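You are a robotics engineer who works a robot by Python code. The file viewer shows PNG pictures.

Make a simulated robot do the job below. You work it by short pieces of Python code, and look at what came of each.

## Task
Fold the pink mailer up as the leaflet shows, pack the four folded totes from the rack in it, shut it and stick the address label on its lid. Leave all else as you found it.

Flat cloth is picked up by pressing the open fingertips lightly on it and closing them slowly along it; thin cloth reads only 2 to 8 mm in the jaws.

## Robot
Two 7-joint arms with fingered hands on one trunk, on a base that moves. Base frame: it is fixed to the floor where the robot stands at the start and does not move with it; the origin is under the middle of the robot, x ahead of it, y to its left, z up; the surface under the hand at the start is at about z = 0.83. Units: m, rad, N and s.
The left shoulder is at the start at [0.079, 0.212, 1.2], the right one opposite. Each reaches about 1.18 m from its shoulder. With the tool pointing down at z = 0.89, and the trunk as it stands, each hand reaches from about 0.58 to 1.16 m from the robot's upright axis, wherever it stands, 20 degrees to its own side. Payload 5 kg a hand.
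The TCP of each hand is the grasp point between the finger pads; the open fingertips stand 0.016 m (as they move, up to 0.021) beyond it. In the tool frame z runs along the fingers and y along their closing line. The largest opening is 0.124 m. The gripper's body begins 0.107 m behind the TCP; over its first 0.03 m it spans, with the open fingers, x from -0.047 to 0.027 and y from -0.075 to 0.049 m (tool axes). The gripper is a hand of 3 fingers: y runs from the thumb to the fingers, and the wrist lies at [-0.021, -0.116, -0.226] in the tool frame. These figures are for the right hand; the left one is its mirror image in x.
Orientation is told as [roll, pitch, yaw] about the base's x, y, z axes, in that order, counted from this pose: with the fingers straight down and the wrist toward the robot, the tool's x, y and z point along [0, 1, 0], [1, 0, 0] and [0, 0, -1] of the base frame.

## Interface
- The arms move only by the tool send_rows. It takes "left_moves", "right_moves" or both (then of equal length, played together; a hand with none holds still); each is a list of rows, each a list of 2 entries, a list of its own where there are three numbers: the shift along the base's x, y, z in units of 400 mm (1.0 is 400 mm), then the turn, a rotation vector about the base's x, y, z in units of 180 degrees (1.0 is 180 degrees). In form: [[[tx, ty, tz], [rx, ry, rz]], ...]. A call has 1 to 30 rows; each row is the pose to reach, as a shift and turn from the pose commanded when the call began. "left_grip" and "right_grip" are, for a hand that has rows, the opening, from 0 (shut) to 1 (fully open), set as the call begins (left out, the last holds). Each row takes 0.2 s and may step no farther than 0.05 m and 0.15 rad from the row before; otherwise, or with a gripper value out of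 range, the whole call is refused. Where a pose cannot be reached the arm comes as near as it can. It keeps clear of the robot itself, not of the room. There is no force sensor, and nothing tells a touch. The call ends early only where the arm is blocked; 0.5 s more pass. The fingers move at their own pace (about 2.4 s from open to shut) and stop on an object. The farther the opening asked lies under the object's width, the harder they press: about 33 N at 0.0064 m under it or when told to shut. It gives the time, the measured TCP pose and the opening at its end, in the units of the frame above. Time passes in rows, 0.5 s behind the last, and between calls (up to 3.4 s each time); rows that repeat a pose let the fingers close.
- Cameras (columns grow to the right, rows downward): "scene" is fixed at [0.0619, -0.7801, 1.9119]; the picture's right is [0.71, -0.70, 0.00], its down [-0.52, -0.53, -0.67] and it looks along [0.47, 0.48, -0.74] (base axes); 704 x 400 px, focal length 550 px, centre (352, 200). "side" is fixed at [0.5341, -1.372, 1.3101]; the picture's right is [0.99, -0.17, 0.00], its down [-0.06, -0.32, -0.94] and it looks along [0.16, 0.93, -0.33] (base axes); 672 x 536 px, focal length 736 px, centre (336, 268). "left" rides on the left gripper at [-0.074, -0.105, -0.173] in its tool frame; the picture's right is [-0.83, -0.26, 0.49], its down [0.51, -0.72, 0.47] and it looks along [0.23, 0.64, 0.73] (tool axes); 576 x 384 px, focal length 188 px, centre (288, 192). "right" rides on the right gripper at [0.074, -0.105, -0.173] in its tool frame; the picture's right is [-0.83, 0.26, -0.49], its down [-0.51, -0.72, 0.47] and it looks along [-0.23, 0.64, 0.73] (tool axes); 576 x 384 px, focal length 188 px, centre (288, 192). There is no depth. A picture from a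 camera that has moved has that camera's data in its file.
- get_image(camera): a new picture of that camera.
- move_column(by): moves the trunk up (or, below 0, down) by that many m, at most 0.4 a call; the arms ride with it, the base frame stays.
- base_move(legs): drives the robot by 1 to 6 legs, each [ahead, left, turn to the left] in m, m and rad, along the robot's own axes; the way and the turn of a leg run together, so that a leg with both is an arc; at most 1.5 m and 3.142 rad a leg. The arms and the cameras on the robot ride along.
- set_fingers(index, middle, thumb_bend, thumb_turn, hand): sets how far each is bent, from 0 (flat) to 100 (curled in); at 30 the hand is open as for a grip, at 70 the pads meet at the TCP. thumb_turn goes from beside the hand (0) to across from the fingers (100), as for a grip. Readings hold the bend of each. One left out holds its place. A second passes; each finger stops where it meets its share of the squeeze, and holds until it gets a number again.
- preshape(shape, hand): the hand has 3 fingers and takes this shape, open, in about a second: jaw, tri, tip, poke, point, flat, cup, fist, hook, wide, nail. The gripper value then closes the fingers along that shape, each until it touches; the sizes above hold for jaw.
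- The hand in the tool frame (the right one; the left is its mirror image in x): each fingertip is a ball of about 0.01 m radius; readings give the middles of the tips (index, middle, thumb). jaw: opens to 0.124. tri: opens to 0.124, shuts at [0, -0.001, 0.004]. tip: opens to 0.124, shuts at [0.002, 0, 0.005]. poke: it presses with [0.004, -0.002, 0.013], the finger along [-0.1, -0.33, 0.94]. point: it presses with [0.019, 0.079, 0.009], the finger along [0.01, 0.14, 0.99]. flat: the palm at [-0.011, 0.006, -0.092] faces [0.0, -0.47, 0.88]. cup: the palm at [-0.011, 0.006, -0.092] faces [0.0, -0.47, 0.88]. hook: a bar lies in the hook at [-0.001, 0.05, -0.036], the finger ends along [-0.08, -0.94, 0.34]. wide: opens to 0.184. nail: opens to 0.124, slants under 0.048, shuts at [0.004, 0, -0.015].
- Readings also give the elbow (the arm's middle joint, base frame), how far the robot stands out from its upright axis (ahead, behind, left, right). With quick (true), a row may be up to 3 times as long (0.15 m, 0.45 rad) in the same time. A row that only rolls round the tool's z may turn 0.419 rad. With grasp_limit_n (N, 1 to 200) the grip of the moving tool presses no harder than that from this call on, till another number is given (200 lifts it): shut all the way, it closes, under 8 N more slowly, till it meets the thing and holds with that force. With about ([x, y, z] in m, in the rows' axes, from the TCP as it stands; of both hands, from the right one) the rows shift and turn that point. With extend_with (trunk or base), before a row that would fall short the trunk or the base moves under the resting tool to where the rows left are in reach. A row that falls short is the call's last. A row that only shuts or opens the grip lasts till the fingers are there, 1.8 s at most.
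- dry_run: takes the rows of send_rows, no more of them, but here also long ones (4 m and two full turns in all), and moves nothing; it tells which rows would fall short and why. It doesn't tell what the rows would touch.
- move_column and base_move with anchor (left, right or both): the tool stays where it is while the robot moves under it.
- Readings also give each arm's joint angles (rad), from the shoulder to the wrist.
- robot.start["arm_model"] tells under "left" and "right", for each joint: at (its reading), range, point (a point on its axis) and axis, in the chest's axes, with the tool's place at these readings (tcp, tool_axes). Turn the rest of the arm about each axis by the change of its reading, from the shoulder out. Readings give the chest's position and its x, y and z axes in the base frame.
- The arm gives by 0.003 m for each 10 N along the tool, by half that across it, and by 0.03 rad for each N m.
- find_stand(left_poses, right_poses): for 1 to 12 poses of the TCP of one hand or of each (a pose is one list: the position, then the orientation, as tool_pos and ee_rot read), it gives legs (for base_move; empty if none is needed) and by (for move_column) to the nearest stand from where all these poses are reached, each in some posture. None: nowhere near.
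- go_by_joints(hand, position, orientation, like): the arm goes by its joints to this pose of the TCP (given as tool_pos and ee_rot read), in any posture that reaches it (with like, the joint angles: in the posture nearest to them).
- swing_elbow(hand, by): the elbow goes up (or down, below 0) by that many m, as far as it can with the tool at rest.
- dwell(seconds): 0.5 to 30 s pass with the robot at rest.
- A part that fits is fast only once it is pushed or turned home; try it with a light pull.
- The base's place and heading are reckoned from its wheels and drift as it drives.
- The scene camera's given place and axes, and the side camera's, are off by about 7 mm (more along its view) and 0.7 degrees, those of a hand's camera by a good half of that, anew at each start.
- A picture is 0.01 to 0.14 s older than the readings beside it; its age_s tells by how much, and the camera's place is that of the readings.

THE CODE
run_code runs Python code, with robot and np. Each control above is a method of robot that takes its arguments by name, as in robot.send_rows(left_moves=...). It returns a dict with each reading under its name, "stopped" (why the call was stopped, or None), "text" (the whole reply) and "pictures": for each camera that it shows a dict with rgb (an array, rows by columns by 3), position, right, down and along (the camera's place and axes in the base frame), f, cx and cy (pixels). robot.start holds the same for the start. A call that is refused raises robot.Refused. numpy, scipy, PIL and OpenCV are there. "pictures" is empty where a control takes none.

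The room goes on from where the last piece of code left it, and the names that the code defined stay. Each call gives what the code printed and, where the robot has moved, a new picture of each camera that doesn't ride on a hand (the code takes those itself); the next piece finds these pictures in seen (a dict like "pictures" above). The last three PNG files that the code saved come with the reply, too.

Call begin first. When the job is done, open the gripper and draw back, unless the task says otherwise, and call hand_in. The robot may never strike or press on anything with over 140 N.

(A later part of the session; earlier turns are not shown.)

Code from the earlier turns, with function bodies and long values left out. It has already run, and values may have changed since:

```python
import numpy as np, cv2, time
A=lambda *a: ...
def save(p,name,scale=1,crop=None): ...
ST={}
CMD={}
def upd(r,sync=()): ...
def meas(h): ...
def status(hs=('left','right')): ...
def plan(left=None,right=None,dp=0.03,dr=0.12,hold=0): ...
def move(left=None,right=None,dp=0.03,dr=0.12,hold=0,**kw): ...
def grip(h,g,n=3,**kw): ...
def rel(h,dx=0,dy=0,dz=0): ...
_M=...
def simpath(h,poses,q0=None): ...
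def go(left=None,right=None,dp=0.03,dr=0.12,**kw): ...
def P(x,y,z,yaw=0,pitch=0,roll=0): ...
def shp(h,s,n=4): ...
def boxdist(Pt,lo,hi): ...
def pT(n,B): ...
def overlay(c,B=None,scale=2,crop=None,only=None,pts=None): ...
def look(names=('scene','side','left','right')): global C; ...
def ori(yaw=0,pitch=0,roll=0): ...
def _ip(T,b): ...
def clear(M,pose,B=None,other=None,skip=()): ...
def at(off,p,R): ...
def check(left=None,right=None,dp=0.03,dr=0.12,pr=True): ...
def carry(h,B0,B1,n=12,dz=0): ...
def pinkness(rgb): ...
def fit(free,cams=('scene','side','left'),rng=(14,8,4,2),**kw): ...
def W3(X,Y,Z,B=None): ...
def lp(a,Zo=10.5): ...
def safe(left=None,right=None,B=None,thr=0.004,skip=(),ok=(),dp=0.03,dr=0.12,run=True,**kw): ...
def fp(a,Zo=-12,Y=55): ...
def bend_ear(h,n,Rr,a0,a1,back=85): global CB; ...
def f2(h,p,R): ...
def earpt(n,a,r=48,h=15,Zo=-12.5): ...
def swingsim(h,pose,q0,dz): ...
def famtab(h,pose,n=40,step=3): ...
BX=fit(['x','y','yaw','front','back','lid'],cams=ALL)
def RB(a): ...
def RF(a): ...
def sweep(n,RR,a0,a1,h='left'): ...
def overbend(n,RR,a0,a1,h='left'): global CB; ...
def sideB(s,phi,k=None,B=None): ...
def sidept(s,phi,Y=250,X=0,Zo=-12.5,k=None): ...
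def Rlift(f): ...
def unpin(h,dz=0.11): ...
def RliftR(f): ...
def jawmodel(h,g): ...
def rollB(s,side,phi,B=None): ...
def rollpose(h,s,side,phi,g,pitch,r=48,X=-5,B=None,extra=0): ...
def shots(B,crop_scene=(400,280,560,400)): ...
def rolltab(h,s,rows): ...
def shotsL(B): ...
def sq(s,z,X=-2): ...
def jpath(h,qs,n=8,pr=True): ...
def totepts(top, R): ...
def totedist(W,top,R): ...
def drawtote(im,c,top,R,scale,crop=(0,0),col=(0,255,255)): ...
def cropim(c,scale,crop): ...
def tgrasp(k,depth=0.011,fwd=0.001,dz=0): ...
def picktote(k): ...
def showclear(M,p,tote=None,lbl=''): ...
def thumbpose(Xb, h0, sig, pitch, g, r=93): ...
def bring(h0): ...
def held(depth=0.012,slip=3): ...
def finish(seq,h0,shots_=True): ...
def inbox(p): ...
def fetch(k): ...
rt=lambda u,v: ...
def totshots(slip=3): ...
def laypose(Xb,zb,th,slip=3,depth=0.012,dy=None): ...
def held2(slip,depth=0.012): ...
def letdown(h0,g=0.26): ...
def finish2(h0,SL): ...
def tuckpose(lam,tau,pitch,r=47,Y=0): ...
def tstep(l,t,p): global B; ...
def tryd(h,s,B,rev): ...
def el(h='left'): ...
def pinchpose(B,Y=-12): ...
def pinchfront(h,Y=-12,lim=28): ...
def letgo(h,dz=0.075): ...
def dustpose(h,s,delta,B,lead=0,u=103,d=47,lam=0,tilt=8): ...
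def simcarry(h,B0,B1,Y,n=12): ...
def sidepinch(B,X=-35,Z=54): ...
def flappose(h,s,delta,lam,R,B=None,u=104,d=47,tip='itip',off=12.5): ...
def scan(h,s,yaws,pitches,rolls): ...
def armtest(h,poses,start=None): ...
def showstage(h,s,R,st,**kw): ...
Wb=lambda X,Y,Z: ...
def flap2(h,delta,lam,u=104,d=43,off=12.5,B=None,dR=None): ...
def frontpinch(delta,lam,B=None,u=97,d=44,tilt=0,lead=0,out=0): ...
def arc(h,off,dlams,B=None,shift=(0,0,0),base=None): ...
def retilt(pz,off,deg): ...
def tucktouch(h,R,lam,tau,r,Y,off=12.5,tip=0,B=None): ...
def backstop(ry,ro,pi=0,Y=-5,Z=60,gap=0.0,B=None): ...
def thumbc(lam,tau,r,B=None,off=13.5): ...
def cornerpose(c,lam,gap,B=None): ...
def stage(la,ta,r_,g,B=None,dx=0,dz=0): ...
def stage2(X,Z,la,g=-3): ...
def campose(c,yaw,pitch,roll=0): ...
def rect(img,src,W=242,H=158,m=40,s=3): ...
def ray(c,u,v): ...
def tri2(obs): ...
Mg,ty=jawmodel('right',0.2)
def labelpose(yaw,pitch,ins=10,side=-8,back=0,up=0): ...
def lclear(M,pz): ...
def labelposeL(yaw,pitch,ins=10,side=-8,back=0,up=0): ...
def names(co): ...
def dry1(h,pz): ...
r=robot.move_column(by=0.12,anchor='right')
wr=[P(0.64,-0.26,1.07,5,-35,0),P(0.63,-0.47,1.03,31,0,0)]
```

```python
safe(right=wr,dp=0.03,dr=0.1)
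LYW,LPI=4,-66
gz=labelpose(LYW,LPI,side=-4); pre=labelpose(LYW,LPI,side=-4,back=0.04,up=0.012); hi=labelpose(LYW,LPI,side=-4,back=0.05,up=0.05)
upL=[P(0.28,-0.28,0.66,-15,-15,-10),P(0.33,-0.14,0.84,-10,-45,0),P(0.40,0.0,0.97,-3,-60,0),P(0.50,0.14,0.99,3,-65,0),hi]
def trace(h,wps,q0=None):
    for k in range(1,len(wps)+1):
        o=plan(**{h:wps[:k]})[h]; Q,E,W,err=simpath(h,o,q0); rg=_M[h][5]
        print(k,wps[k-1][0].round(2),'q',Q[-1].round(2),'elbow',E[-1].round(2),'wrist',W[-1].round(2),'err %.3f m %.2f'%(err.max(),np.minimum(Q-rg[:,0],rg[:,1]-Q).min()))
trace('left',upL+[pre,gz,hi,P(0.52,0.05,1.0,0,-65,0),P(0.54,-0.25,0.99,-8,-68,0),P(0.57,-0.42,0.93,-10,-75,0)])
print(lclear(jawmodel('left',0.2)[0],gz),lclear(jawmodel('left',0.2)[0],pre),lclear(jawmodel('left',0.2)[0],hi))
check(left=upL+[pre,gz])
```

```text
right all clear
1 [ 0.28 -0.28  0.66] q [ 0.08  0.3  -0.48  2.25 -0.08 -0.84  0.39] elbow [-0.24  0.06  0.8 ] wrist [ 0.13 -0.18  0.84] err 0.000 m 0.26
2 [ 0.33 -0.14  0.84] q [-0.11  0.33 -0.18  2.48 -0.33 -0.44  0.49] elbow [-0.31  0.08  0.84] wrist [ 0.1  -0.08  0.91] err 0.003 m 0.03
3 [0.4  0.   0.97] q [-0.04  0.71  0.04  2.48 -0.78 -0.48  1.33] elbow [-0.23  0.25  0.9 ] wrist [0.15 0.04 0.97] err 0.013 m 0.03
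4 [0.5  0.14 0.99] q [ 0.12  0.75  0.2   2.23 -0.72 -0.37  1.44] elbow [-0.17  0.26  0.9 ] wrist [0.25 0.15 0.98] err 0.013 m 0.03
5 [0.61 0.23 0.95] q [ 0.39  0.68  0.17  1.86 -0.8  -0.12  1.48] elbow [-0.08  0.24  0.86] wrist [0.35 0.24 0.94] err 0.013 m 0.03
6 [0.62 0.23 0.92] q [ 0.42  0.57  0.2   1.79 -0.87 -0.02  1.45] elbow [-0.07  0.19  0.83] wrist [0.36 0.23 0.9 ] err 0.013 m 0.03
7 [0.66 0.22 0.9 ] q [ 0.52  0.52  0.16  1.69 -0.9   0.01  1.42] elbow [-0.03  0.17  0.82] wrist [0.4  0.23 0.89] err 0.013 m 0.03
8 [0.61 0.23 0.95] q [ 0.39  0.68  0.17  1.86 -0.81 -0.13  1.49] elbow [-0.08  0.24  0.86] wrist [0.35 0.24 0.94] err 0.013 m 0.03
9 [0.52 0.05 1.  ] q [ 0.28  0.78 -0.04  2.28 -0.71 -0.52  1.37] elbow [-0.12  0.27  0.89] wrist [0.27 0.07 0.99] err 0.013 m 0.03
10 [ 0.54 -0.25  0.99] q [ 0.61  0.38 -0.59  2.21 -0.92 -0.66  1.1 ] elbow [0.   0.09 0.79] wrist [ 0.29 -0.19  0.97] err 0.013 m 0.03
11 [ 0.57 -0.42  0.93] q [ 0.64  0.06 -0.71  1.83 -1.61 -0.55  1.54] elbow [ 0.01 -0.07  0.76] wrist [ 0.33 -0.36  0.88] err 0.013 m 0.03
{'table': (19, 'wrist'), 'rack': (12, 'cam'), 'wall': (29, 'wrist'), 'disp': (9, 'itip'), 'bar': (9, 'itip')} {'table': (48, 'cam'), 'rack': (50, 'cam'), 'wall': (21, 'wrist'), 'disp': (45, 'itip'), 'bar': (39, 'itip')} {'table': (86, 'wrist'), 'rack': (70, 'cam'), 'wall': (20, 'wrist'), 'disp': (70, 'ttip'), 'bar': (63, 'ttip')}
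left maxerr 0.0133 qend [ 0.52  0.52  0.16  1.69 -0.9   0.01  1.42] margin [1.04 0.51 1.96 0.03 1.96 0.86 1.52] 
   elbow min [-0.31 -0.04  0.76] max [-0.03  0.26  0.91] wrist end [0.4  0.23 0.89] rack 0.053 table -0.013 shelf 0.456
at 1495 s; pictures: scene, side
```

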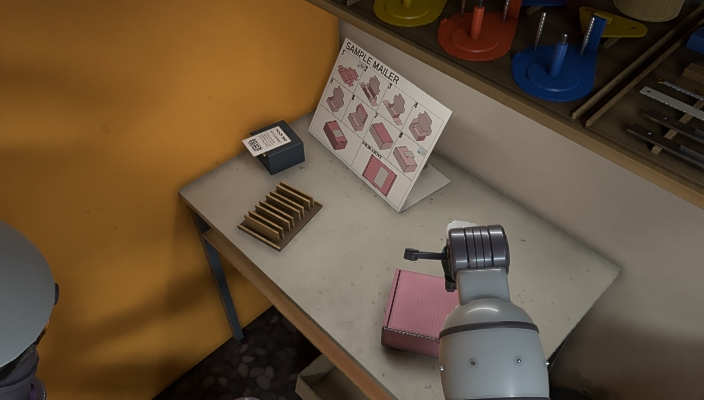

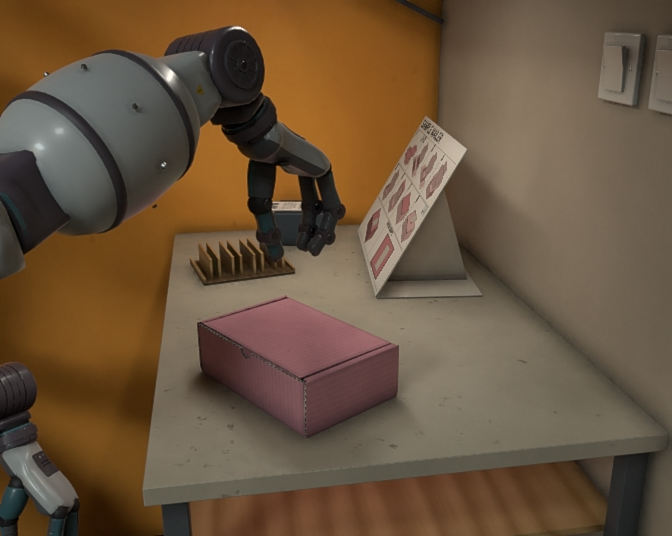

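```python
shp('right','wide'); print(ST['right_fingertips'],ST['right_finger_gap'],ST['right_bend'])
look(); B=fit(['x','y','yaw'],cams=('scene','side','right')); BX.update(B)
save(C['side'],'a',2,(100,60,450,450))
```

```text
[[0.0091, 0.1012, -0.0192], [-0.0155, 0.1014, -0.0177], [0.0003, -0.1029, -0.0192]] 0.1838 [15.0, 16.0, 0.0, 100.0]
{'x': 0.6296, 'y': -0.4711, 'yaw': 31.2458} n 455 med 0.43
at 1497 s; pictures: scene, side, a.png
```

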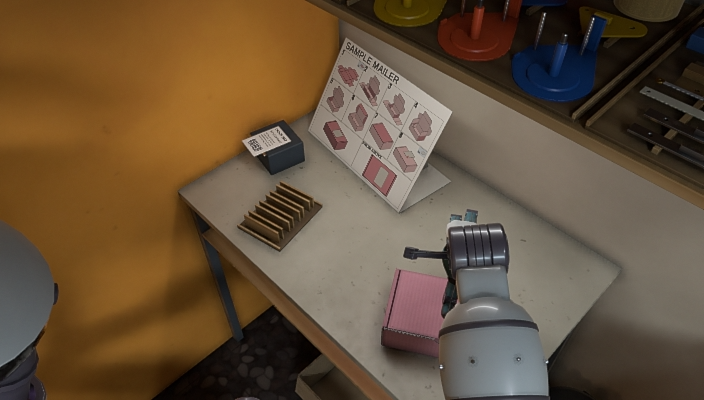

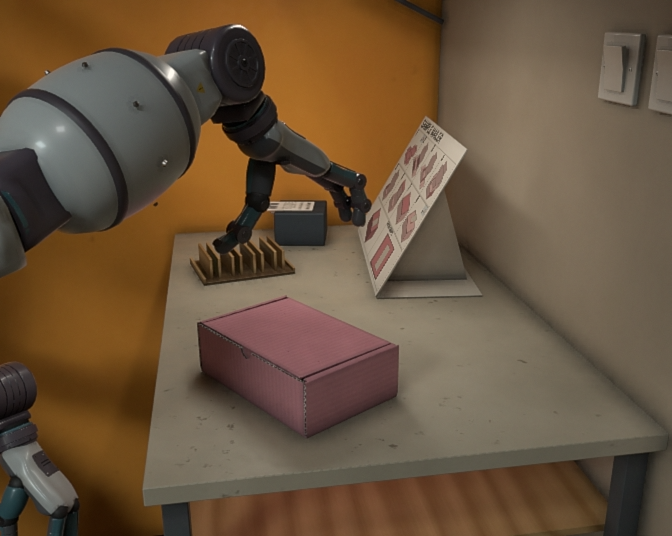

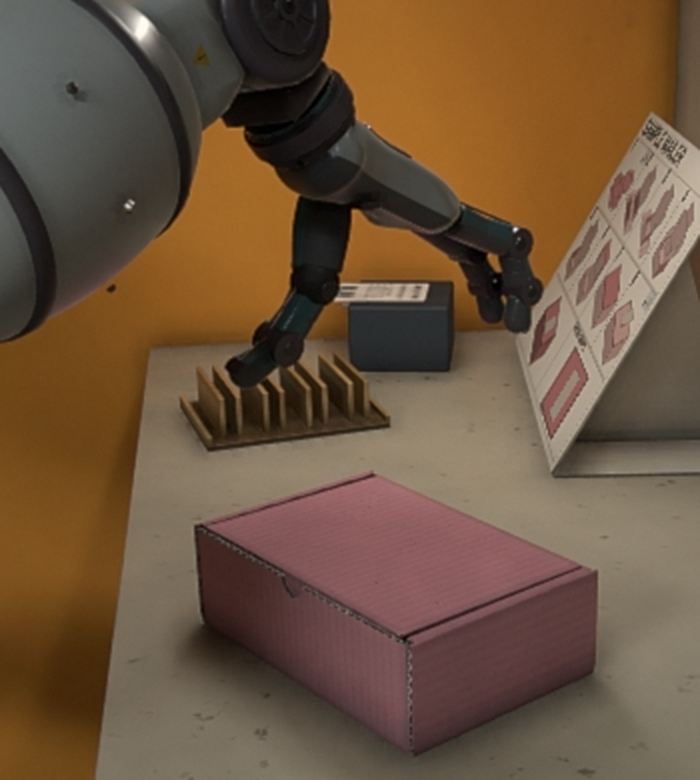

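```python
def topdown(B,ry,z): return (A(B['x'],B['y'],z),ori(B['yaw']+ry,0,0))
check(right=[topdown(BX,60,0.96),topdown(BX,60,0.894)])
go(right=[topdown(BX,60,0.96),topdown(BX,60,0.915)],dp=0.02,hold=1)
go(right=[topdown(BX,60,0.895)],dp=0.004,hold=2)
status(); print(ST['right_fingertips'])
B1=dict(BX,x=0.626,y=-0.455,yaw=BX['yaw']-18)
go(right=carry('right',BX,B1,4),dp=0.008,dr=0.05,hold=2)
status()
look(); B=fit(['x','y','yaw'],cams=('scene','side','right'),x=0.626,y=-0.458,yaw=BX['yaw']-14)
save(overlay(C['scene'],B,3,(340,200,580,400)),'a'); save(overlay(C['side'],B,3,(150,170,450,450)),'b')
```

```text
right maxerr 0.0000 qend [ 1.55  0.71 -0.99  1.39  1.72 -1.4  -1.06] margin [1.33 1.11 1.58 0.75 1.12 0.54 1.94] 
   elbow min [ 0.23 -0.83  1.07] max [ 0.27 -0.78  1.12] wrist end [ 0.65 -0.59  1.12] rack 0.460 table 0.175 shelf 0.091
   counter 0.221
left p [ 0.23   -0.4307  0.551 ] rpy [-20.3  12.3 -20.1] err mm [-0.2 -0.1  0.3] deg [0. 0. 0.] gap 0.0168 bend [64.0, 64.0, 65.0, 100.0]
    q [0.264, 0.066, -0.621, 1.902, 0.094, -1.175, 0.394] elbow [-0.16, -0.0562, 0.7577]
right p [ 0.6312 -0.4719  0.8976] rpy [ 0.1 -0.1 91.3] err mm [ 1.6 -0.8  2.6] deg [0.1 0.1 0. ] gap 0.1838 bend [14.0, 16.0, 0.0, 100.0]
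    q [1.548, 0.696, -0.967, 1.374, 1.709, -1.417, -1.068] elbow [0.2605, -0.7767, 1.0654]
[[0.0091, 0.1012, -0.0192], [-0.0157, 0.102, -0.0192], [0.0001, -0.1036, -0.0203]]
left p [ 0.2301 -0.4306  0.5511] rpy [-20.3  12.3 -20.1] err mm [-0.1  0.   0.4] deg [0. 0. 0.] gap 0.0168 bend [64.0, 64.0, 65.0, 100.0]
    q [0.265, 0.066, -0.621, 1.906, 0.094, -1.178, 0.394] elbow [-0.162, -0.0587, 0.7588]
right p [ 0.628  -0.4557  0.8959] rpy [ 0.2  0.7 73.6] err mm [ 2.  -0.7  0.9] deg [-0.6  0.4  0.4] gap 0.1832 bend [15.0, 16.0, 0.0, 100.0]
    q [1.525, 0.752, -0.986, 1.518, 1.578, -1.243, -0.7] elbow [0.2407, -0.7964, 1.0619]
{'x': 0.6298, 'y': -0.4713, 'yaw': 31.8919} n 423 med 0.59
at 1504 s; pictures: scene, side, a.png, b.png
```

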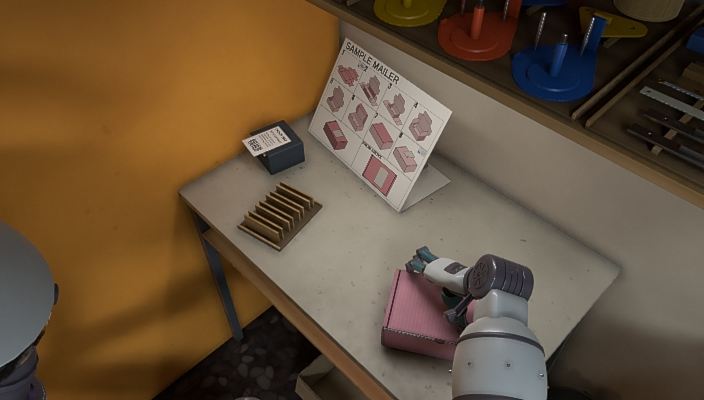

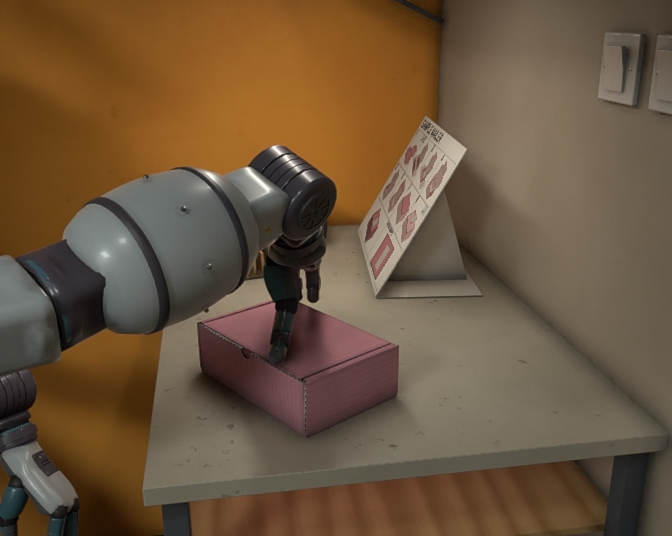

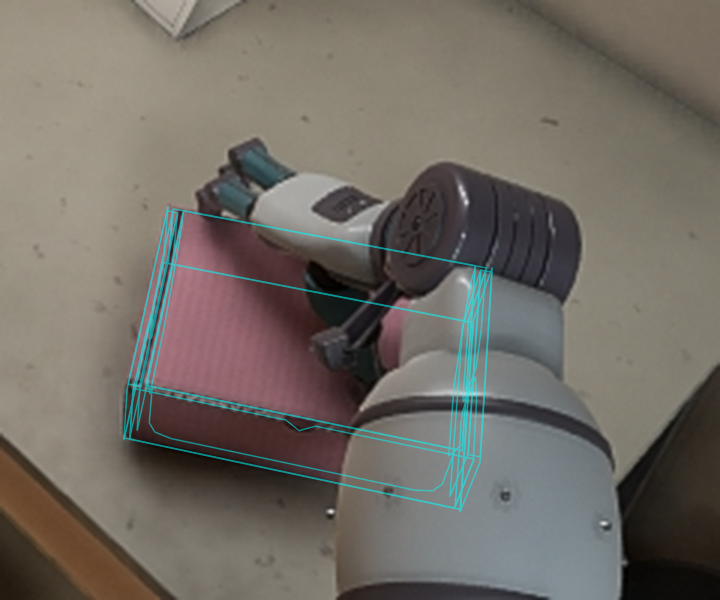

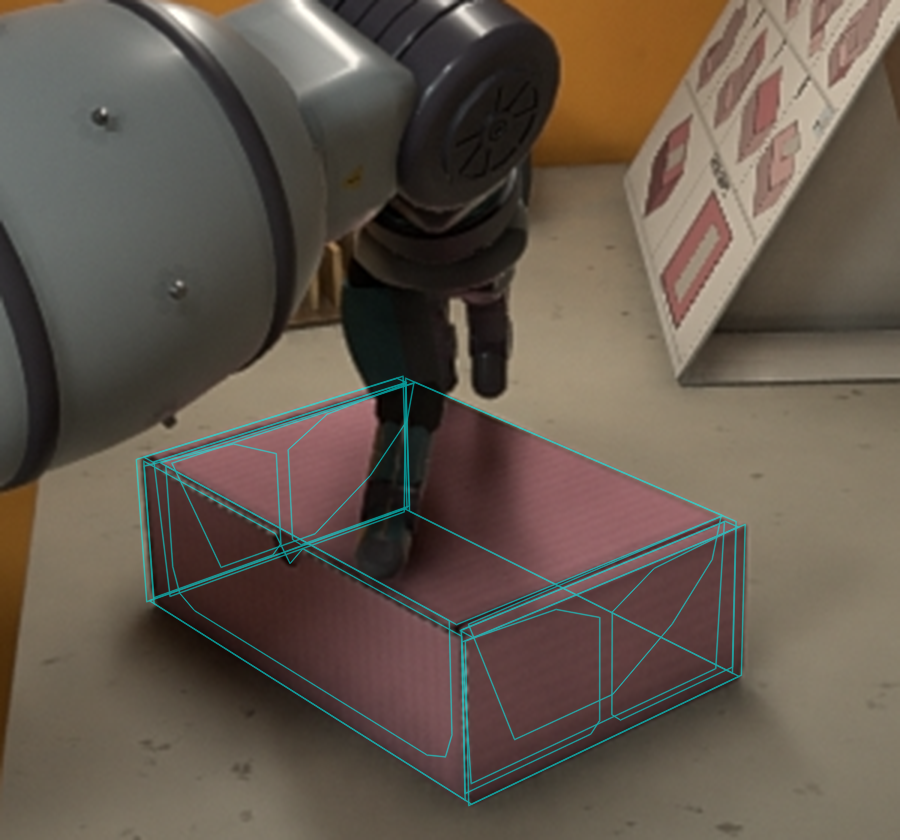

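```python
import inspect
status()
print(BX)
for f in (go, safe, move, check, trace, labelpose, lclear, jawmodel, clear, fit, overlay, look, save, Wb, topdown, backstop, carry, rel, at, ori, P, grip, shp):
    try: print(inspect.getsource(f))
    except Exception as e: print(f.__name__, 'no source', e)
```

```text
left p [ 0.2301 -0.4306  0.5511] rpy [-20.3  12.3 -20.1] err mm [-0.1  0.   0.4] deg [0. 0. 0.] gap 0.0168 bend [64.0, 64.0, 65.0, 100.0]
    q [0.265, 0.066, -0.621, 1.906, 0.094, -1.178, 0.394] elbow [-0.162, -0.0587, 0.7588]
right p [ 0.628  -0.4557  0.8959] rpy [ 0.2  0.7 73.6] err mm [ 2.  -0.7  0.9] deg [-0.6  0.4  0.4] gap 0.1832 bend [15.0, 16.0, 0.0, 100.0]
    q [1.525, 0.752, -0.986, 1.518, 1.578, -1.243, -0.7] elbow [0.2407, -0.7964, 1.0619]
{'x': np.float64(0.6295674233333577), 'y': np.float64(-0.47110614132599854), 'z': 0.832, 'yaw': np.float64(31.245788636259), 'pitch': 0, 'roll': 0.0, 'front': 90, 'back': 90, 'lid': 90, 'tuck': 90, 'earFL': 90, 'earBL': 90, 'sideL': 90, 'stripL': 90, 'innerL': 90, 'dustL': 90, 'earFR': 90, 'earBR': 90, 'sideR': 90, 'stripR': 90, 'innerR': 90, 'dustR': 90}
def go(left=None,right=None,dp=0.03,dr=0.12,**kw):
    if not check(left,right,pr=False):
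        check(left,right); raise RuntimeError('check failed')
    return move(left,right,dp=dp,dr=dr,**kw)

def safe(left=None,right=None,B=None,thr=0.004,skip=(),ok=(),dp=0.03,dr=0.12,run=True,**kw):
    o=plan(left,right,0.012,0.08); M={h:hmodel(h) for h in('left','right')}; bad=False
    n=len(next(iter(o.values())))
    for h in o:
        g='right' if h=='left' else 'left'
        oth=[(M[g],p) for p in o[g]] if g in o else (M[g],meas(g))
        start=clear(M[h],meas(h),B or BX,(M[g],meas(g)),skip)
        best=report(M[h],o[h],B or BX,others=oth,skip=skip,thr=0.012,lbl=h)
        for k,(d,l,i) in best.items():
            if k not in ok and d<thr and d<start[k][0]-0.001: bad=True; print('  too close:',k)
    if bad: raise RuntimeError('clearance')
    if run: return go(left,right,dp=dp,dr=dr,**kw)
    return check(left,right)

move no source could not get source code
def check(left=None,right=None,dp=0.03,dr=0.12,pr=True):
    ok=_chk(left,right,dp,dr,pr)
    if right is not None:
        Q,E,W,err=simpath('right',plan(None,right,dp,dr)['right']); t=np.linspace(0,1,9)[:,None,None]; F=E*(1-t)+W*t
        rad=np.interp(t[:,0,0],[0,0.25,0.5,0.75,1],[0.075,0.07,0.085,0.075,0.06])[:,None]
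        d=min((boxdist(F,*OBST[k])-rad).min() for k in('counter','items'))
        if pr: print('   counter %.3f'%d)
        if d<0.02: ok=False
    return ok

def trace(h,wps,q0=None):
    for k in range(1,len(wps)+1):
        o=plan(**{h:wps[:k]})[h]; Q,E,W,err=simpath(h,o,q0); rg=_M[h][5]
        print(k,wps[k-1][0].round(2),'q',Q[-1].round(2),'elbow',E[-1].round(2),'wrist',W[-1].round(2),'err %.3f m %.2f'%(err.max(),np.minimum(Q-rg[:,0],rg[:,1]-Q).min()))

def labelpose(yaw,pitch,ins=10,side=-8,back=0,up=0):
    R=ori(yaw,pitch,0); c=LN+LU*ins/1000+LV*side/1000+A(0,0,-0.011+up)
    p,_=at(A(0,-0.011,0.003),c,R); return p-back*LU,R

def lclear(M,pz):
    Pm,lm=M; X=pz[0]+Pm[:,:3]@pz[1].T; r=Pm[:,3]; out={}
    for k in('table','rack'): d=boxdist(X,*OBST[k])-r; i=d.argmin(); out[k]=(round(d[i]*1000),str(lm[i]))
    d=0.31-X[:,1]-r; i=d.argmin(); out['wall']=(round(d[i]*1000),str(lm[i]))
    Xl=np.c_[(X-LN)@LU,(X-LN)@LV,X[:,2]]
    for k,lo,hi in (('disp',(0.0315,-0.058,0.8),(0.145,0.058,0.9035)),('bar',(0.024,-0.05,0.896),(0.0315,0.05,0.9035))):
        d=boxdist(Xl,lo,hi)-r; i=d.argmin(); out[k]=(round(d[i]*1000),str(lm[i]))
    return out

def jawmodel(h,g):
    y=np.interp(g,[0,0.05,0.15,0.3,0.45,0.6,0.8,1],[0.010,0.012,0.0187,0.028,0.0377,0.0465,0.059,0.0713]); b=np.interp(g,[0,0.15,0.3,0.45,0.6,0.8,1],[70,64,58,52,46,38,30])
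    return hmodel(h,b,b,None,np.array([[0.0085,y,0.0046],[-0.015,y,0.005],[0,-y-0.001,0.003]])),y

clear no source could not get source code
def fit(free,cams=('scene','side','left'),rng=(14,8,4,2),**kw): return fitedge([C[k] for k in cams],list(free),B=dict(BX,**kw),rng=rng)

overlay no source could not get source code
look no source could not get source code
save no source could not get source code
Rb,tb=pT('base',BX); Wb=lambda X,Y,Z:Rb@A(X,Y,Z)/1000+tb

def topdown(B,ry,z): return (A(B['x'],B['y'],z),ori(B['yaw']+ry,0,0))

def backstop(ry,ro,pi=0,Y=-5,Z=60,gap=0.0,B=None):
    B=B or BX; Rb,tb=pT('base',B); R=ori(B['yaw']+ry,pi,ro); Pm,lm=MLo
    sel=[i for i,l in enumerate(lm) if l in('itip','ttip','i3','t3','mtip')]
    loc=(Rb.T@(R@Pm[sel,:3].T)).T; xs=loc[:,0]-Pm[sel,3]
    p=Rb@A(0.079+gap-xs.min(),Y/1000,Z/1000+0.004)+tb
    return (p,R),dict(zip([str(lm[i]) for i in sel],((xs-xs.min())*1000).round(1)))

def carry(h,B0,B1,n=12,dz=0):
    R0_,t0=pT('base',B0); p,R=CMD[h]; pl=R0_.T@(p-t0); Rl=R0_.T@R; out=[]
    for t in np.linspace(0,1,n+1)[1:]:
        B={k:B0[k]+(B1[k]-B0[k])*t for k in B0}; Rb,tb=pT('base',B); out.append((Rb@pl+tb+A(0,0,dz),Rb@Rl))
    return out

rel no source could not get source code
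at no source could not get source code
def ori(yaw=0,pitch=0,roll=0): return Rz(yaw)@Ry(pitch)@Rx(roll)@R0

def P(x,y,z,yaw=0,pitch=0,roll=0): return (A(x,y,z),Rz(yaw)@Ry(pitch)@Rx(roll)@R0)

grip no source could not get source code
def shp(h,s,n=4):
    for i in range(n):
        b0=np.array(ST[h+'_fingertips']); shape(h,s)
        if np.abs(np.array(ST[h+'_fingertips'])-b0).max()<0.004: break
at 1504 s; pictures: none, as the robot has not moved
```

```python
r=go(right=[rel('right',0,0,0.08)],dp=0.02)
shp('right','jaw')
look(); status()
save(C['scene'],'s1',2); save(C['side'],'s2',1.5); save(C['right'],'s3',1.5)
```

```text
left p [ 0.2302 -0.4306  0.551 ] rpy [-20.3  12.3 -20.1] err mm [0.  0.  0.3] deg [0. 0. 0.] gap 0.0168 bend [64.0, 64.0, 65.0, 100.0]
    q [0.265, 0.066, -0.621, 1.906, 0.094, -1.178, 0.394] elbow [-0.162, -0.0587, 0.7588]
right p [ 0.6272 -0.4575  0.9757] rpy [ 0.2  0.3 73.3] err mm [ 1.2 -2.5  0.7] deg [-0.3  0.3  0.1] gap 0.1192 bend [30.0, 30.0, 33.0, 97.0]
    q [1.614, 0.759, -0.963, 1.546, 1.616, -1.325, -0.634] elbow [0.253, -0.801, 1.0921]
at 1507 s; pictures: scene, side, s1.png, s2.png, s3.png
```

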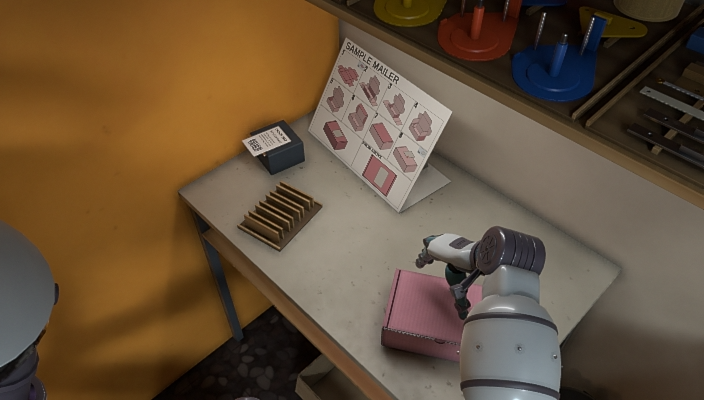

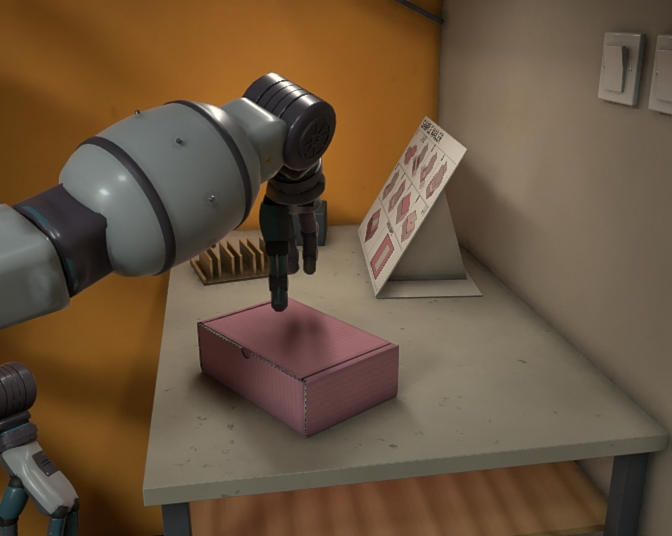

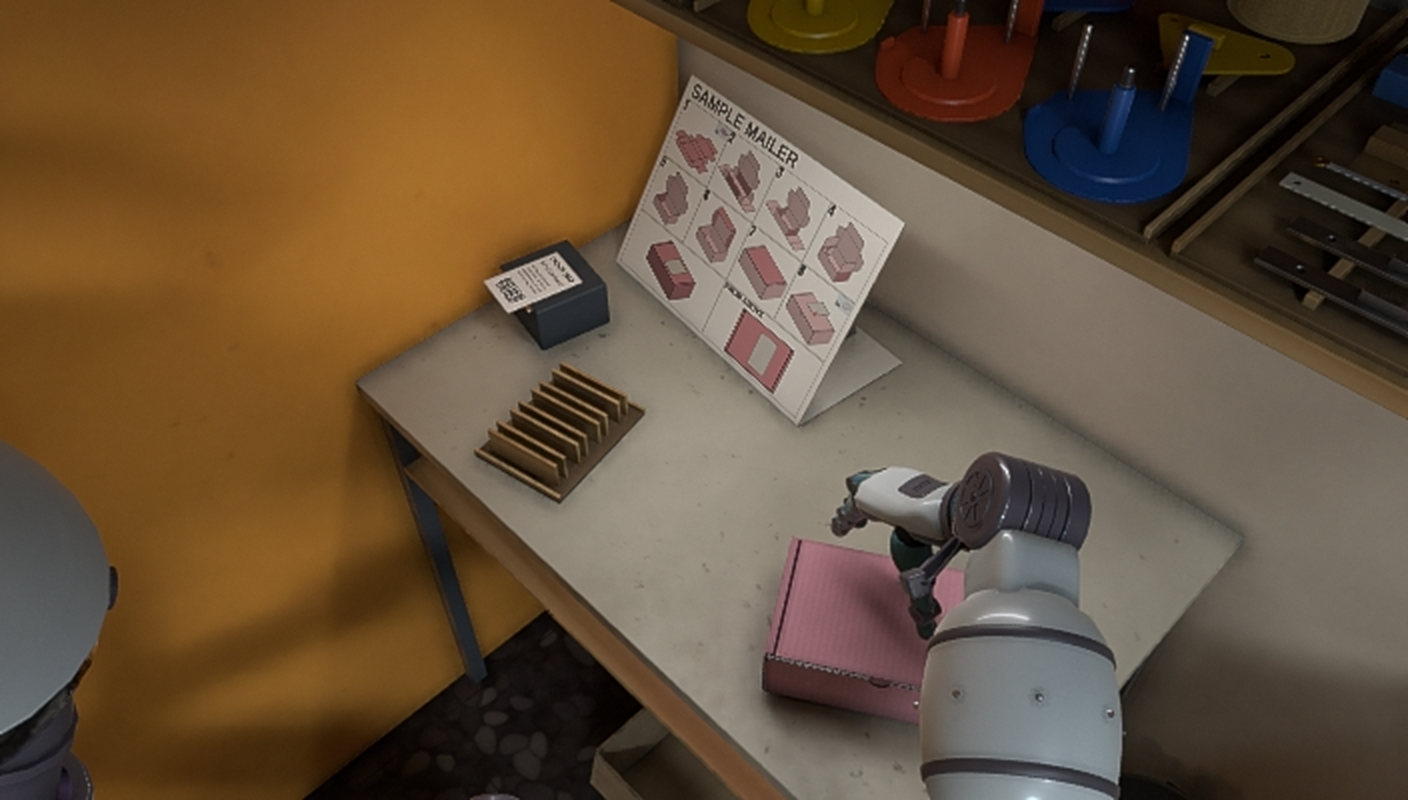

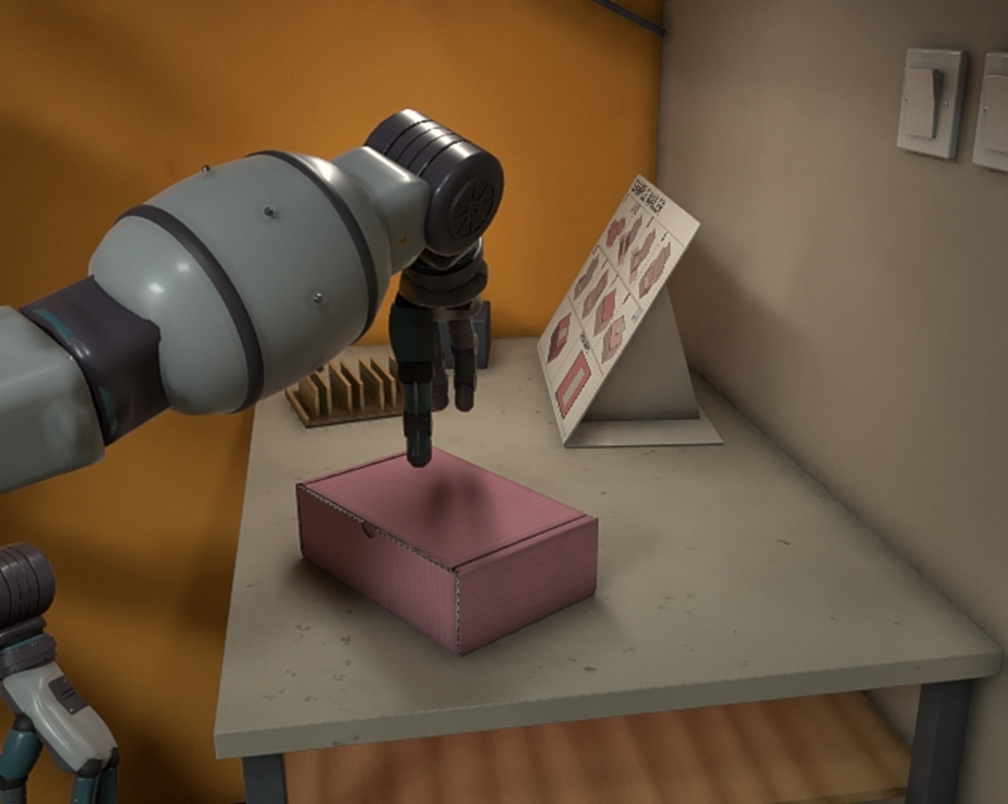

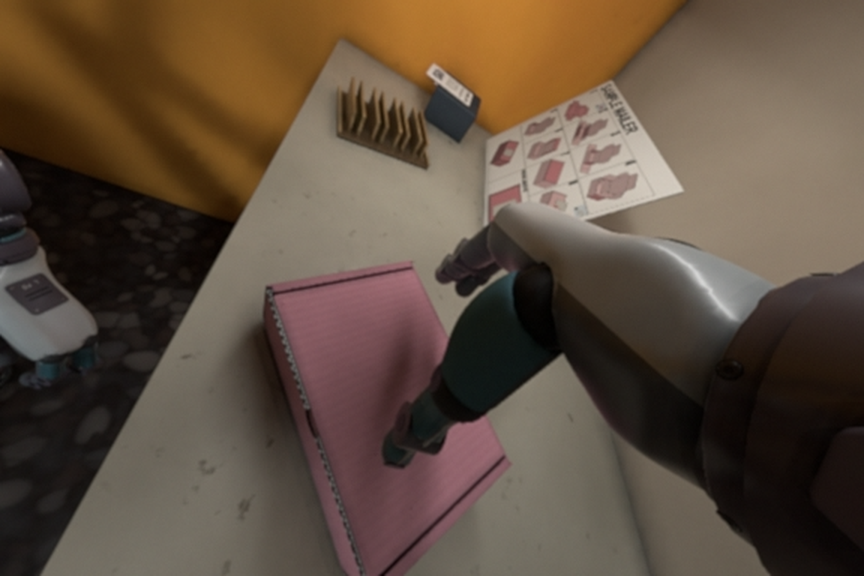

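```python
MRc,_=jawmodel('right',0.03)
def boxd(M,pz,B):
    Rb,tb=pT('base',B); Pm,lm=M; X=((pz[0]+Pm[:,:3]@pz[1].T)-tb)@Rb
    d=boxdist(X,(-0.079,-0.119,-0.002),(0.079,0.119,0.076))-Pm[:,3]; i=np.argsort(d)[:4]
    return [(str(lm[j]),round(d[j]*1000,1),(X[j]*1000).round().tolist()) for j in i], round(((pz[0]+Pm[:,:3]@pz[1].T)[:,2]-Pm[:,3]).min()-0.83,3)
def sidepush(B,ry,pi,ro=0,X=-58,Z=30,gap=0.0):
    Rb,tb=pT('base',B); R=ori(B['yaw']+ry,pi,ro); Pm,lm=MRc
    loc=(Rb.T@(R@Pm[:,:3].T)).T; sel=loc[:,2]+Z/1000<0.085
    ys=(loc[:,1]+Pm[:,3])[sel].max()
    return (Rb@A(X/1000,-0.119-gap-ys,Z/1000)+tb,R)
for ry,pi,ro in ((40,-20,0),(30,-20,0),(20,-15,10),(20,-15,-10),(10,0,10),(10,0,-10),(60,-35,0)):
    pz=sidepush(BX,ry,pi,ro); print(ry,pi,ro,pz[0].round(3),boxd(MRc,pz,BX))
```

```text
40 -20 0 [ 0.66  -0.633  0.862] ([('i1', np.float64(1.6), [-48.0, -132.0, 83.0]), ('i2', np.float64(1.7), [-47.0, -133.0, 72.0]), ('i2', np.float64(2.4), [-47.0, -133.0, 61.0]), ('i2', np.float64(2.6), [-48.0, -132.0, 83.0])], np.float64(0.014))
30 -20 0 [ 0.659 -0.631  0.862] ([('i1', np.float64(1.6), [-44.0, -132.0, 83.0]), ('i2', np.float64(1.7), [-44.0, -133.0, 72.0]), ('i2', np.float64(2.4), [-44.0, -133.0, 61.0]), ('i2', np.float64(2.6), [-44.0, -132.0, 83.0])], np.float64(0.014))
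20 -15 10 [ 0.655 -0.625  0.862] ([('i2', np.float64(0.0), [-39.0, -131.0, 49.0]), ('i2', np.float64(0.7), [-37.0, -132.0, 60.0]), ('i2', np.float64(1.3), [-36.0, -132.0, 71.0]), ('i1', np.float64(2.0), [-34.0, -133.0, 82.0])], np.float64(0.015))
20 -15 -10 [ 0.662 -0.636  0.862] ([('i1', np.float64(0.2), [-38.0, -132.0, 78.0]), ('i2', np.float64(1.2), [-38.0, -132.0, 78.0]), ('i2', np.float64(3.7), [-39.0, -135.0, 67.0]), ('i1', np.float64(5.8), [-44.0, -131.0, 90.0])], np.float64(0.015))
10 0 10 [ 0.654 -0.623  0.862] ([('i2', np.float64(-0.0), [-33.0, -131.0, 42.0]), ('i1', np.float64(0.4), [-20.0, -132.0, 73.0]), ('i2', np.float64(0.5), [-29.0, -131.0, 53.0]), ('i2', np.float64(0.9), [-24.0, -132.0, 63.0])], np.float64(0.014))
10 0 -10 [ 0.662 -0.636  0.862] ([('i1', np.float64(1.4), [-25.0, -132.0, 82.0]), ('i1', np.float64(2.0), [-23.0, -134.0, 69.0]), ('i2', np.float64(3.0), [-23.0, -134.0, 69.0]), ('i2', np.float64(6.0), [-26.0, -137.0, 59.0])], np.float64(0.016))
60 -35 0 [ 0.657 -0.628  0.862] ([('i2', np.float64(-0.0), [-58.0, -131.0, 54.0]), ('i2', np.float64(1.8), [-59.0, -133.0, 65.0]), ('i3', np.float64(3.3), [-59.0, -133.0, 44.0]), ('i2', np.float64(3.7), [-61.0, -135.0, 76.0])], np.float64(0.012))
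at 1507 s; pictures: none, as the robot has not moved
```

```python
pz=sidepush(BX,40,-22,14,X=-68,Z=30,gap=0.012); print(pz[0].round(3),boxd(MRc,pz,BX))
grip('right',0.03)
up=(pz[0]+A(0,0,0.115),pz[1])
trace('right',[up,pz])
r=safe(right=[up,pz],dp=0.025)
look(); status()
save(overlay(C['side'],BX,2,(150,250,450,480)) if False else C['side'],'s2',1.5); save(C['right'],'s3',1.5)
```

```text
[ 0.654 -0.643  0.862] ([('i2', np.float64(12.0), [-56.0, -143.0, 52.0]), ('i2', np.float64(13.4), [-55.0, -144.0, 63.0]), ('i2', np.float64(14.8), [-54.0, -146.0, 74.0]), ('i3', np.float64(15.0), [-61.0, -144.0, 42.0])], np.float64(0.014))
1 [ 0.65 -0.64  0.98] q [ 1.53  0.81 -0.75  1.03  2.09 -1.54 -1.11] elbow [ 0.23 -0.82  1.08] wrist [ 0.67 -0.84  1.13] err 0.000 m 0.47
2 [ 0.65 -0.64  0.86] q [ 1.44  0.75 -0.76  0.91  2.07 -1.5  -1.28] elbow [ 0.22 -0.8   1.04] wrist [ 0.67 -0.84  1.02] err 0.000 m 0.47
right sideR 10(i2@24); stripR 11(i2@23)
left p [ 0.2305 -0.4306  0.551 ] rpy [-20.3  12.3 -20.1] err mm [0.3 0.  0.3] deg [0. 0. 0.] gap 0.0168 bend [64.0, 64.0, 65.0, 100.0]
    q [0.264, 0.066, -0.621, 1.904, 0.094, -1.176, 0.394] elbow [-0.1606, -0.0581, 0.7603]
right p [ 0.6575 -0.6448  0.8592] rpy [ 14.5 -21.7  71.2] err mm [ 3.1 -1.7 -2.8] deg [-0.1  0.5  0.1] gap 0.0051 bend [69.0, 69.0, 68.0, 100.0]
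    q [1.438, 0.738, -0.747, 0.885, 2.049, -1.515, -1.283] elbow [0.231, -0.7968, 1.0416]
at 1515 s; pictures: scene, side, s2.png, s3.png
```

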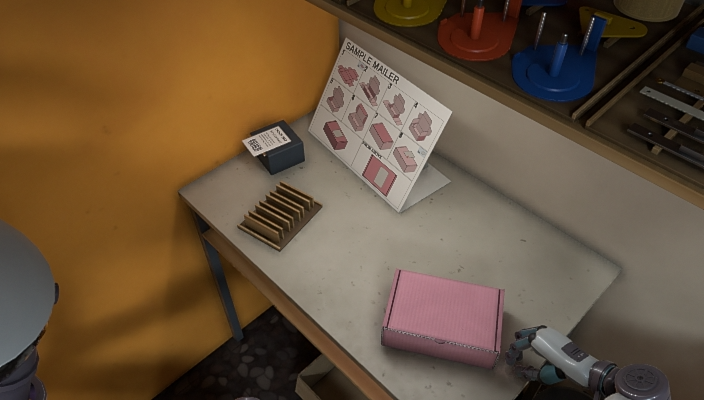

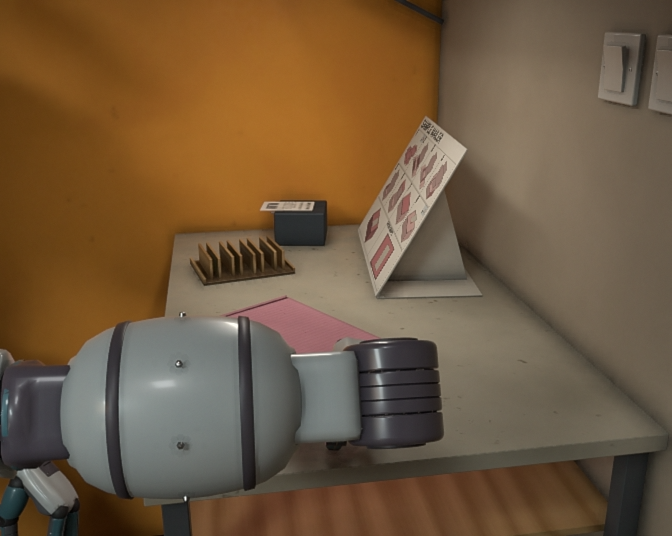

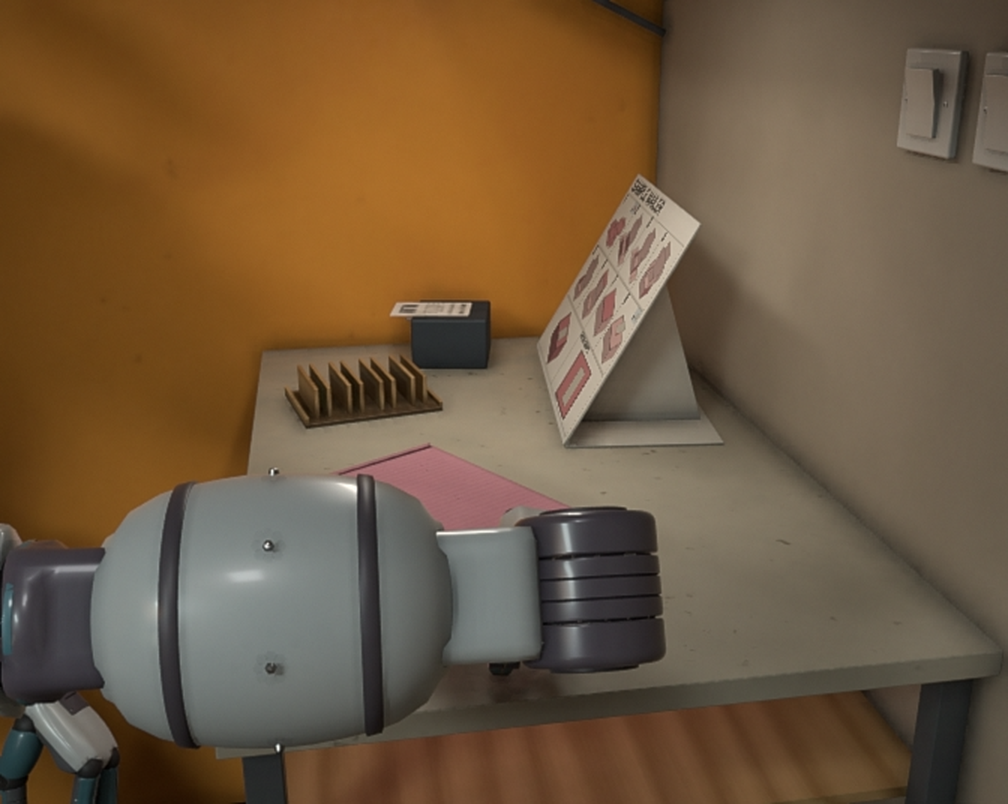

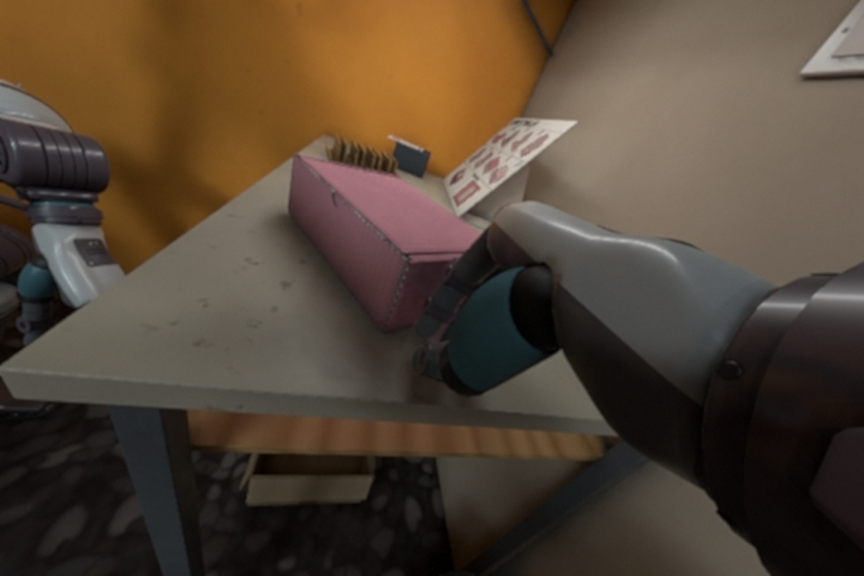

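```python
def rotB(B,dth,X=100,Y=0):
    Rb,tb=pT('base',B); c=(Rb@A(X,Y,0)/1000+tb)[:2]; a=np.radians(dth); Rm=np.array([[np.cos(a),-np.sin(a)],[np.sin(a),np.cos(a)]])
    q=c+Rm@(np.array([B['x'],B['y']])-c); return dict(B,x=float(q[0]),y=float(q[1]),yaw=float(B['yaw']+dth))
print(fit(('x','y','yaw'),cams=('scene','right'),rng=(6,4,2)))
wps=[sidepush(rotB(BX,t),40,-22,14,X=-68,Z=33) for t in np.linspace(0,-22,7)]
trace('right',[wps[0],wps[-1]])
r=go(right=wps,dp=0.01,dr=0.04)
look(); B1=rotB(BX,-22); print(B1['x'],B1['y'],B1['yaw'])
o=fit(('x','y','yaw'),cams=('scene','right'),**{k:B1[k] for k in('x','y','yaw')}); print(o)
```

```text
{'x': 0.6296, 'y': -0.4703, 'yaw': 31.3643} n 396 med 0.42
{'x': np.float64(0.6295529081533213), 'y': np.float64(-0.47032387114987034), 'z': 0.832, 'yaw': np.float64(31.36425448647276), 'pitch': 0, 'roll': 0.0, 'front': 90, 'back': 90, 'lid': 90, 'tuck': 90, 'earFL': 90, 'earBL': 90, 'sideL': 90, 'stripL': 90, 'innerL': 90, 'dustL': 90, 'earFR': 90, 'earBR': 90, 'sideR': 90, 'stripR': 90, 'innerR': 90, 'dustR': 90}
1 [ 0.65 -0.63  0.86] q [ 1.41  0.76 -0.74  0.97  2.06 -1.48 -1.25] elbow [ 0.22 -0.81  1.04] wrist [ 0.66 -0.83  1.02] err 0.000 m 0.53
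2 [ 0.57 -0.59  0.86] q [ 1.07  1.05 -0.67  1.59  2.02 -0.88 -0.82] elbow [ 0.08 -0.9   1.03] wrist [ 0.51 -0.78  1.02] err 0.000 m 0.53
0.6163616053833489 -0.4353021013174258 9.245788636259
{'x': 0.609, 'y': -0.4322, 'yaw': 16.1283} n 413 med 0.6
{'x': np.float64(0.608979711305824), 'y': np.float64(-0.43217515881627844), 'z': 0.832, 'yaw': np.float64(16.128262279211345), 'pitch': 0, 'roll': 0.0, 'front': 90, 'back': 90, 'lid': 90, 'tuck': 90, 'earFL': 90, 'earBL': 90, 'sideL': 90, 'stripL': 90, 'innerL': 90, 'dustL': 90, 'earFR': 90, 'earBR': 90, 'sideR': 90, 'stripR': 90, 'innerR': 90, 'dustR': 90}
at 1518 s; pictures: scene, side
```

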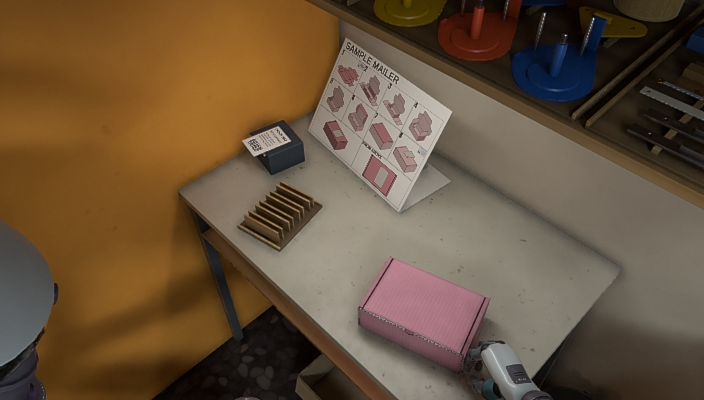

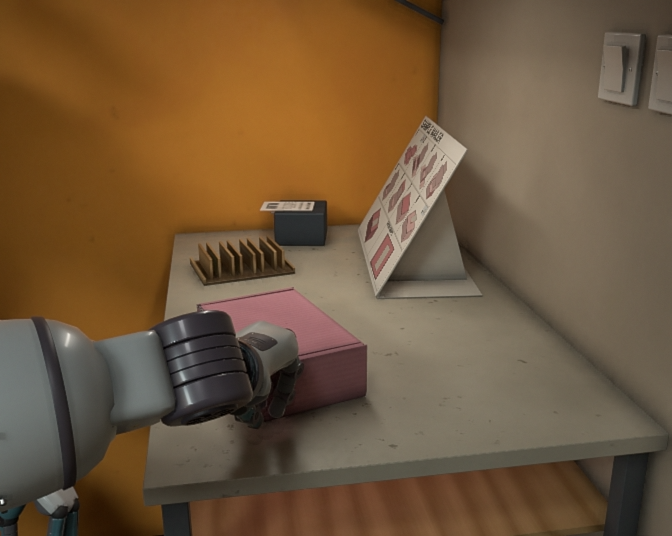

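```python
BX.update({k:float(o[k]) for k in('x','y','yaw')})
def frontpush(B,ry,pi,ro=0,Y=100,Z=30,gap=0.0):
    Rb,tb=pT('base',B); R=ori(B['yaw']+ry,pi,ro); Pm,lm=MRc
    loc=(Rb.T@(R@Pm[:,:3].T)).T; sel=loc[:,2]+Z/1000<0.080
    xs=(loc[:,0]+Pm[:,3])[sel].max()
    return (Rb@A(-0.079-gap-xs,Y/1000,Z/1000)+tb,R)
for ry,pi,ro in ((40,-22,0),(40,-22,-14),(30,-25,-10),(40,-30,-14)):
    pz=frontpush(BX,ry,pi,ro,Y=88); print(ry,pi,ro,pz[0].round(3),boxd(MRc,pz,BX))
pz=frontpush(BX,35,-25,-10,Y=88,Z=33,gap=0.012)
b0=sidepush(BX,33,-22,14,X=-72,Z=33,gap=0.02)
w=[b0,(b0[0]+A(0,0,0.11),b0[1]),(pz[0]+A(0,0,0.11),pz[1]),pz]
trace('right',w)
trace('right',w+[frontpush(rotB(BX,-41,0,-60),35,-25,-10,Y=88,Z=33)])
print(safe(right=w,run=False))
```

```text
40 -22 0 [ 0.468 -0.381  0.862] ([('m2', np.float64(0.0), [-91.0, 94.0, 73.0]), ('m1', np.float64(1.3), [-89.0, 96.0, 86.0]), ('m2', np.float64(1.9), [-93.0, 93.0, 61.0]), ('m2', np.float64(2.3), [-89.0, 96.0, 86.0])], np.float64(0.014))
40 -22 -14 [ 0.473 -0.38   0.862] ([('m2', np.float64(-0.0), [-91.0, 99.0, 76.0]), ('m2', np.float64(0.3), [-91.0, 96.0, 64.0]), ('m2', np.float64(0.5), [-92.0, 92.0, 51.0]), ('m1', np.float64(4.0), [-91.0, 103.0, 88.0])], np.float64(0.014))
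30 -25 -10 [ 0.472 -0.38   0.862] ([('m2', np.float64(0.0), [-91.0, 92.0, 77.0]), ('m2', np.float64(0.6), [-92.0, 89.0, 64.0]), ('m2', np.float64(1.3), [-92.0, 87.0, 52.0]), ('m1', np.float64(4.6), [-90.0, 94.0, 89.0])], np.float64(0.013))
40 -30 -14 [ 0.476 -0.379  0.862] ([('m2', np.float64(-0.0), [-91.0, 90.0, 54.0]), ('m2', np.float64(1.1), [-92.0, 93.0, 67.0]), ('m2', np.float64(2.5), [-93.0, 95.0, 79.0]), ('m3', np.float64(3.8), [-93.0, 86.0, 44.0])], np.float64(0.012))
1 [ 0.59 -0.61  0.86] q [ 1.11  1.04 -0.68  1.53  2.05 -0.92 -0.87] elbow [ 0.09 -0.89  1.04] wrist [ 0.52 -0.8   1.02] err 0.000 m 0.81
2 [ 0.59 -0.61  0.98] q [ 1.23  1.1  -0.67  1.61  2.04 -0.98 -0.7 ] elbow [ 0.09 -0.91  1.08] wrist [ 0.52 -0.8   1.13] err 0.000 m 0.81
3 [ 0.46 -0.38  0.98] q [ 1.15  1.06 -0.82  2.35  0.77 -0.78  0.33] elbow [ 0.09 -0.9   1.05] wrist [ 0.32 -0.53  1.13] err 0.000 m 0.16
4 [ 0.46 -0.38  0.86] q [ 0.97  1.02 -0.87  2.25  0.58 -0.62  0.31] elbow [ 0.06 -0.89  1.  ] wrist [ 0.32 -0.53  1.02] err 0.000 m 0.16
1 [ 0.59 -0.61  0.86] q [ 1.11  1.04 -0.68  1.53  2.05 -0.92 -0.87] elbow [ 0.09 -0.89  1.04] wrist [ 0.52 -0.8   1.02] err 0.000 m 0.81
2 [ 0.59 -0.61  0.98] q [ 1.23  1.1  -0.67  1.61  2.04 -0.98 -0.7 ] elbow [ 0.09 -0.91  1.08] wrist [ 0.52 -0.8   1.13] err 0.000 m 0.81
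3 [ 0.46 -0.38  0.98] q [ 1.15  1.06 -0.82  2.35  0.77 -0.78  0.33] elbow [ 0.09 -0.9   1.05] wrist [ 0.32 -0.53  1.13] err 0.000 m 0.16
4 [ 0.46 -0.38  0.86] q [ 0.97  1.02 -0.87  2.25  0.58 -0.62  0.31] elbow [ 0.06 -0.89  1.  ] wrist [ 0.32 -0.53  1.02] err 0.000 m 0.16
5 [ 0.58 -0.31  0.86] q [ 0.98  0.41 -0.8   2.05 -0.17 -1.34  0.71] elbow [ 0.15 -0.66  0.85] wrist [ 0.38 -0.32  1.02] err 0.000 m 0.16
right sideR 7(i2@0); earFR 11(i2@0); stripR 11(i2@0)
right maxerr 0.0001 qend [ 0.97  1.02 -0.87  2.25  0.58 -0.62  0.31] margin [1.74 1.37 1.7  0.16 0.81 1.03 2.13] 
   elbow min [ 0.06 -0.93  1.  ] max [ 0.09 -0.89  1.1 ] wrist end [ 0.32 -0.53  1.02] rack 0.412 table 0.140 shelf 0.213
   counter 0.132
True
at 1518 s; pictures: none, as the robot has not moved
```

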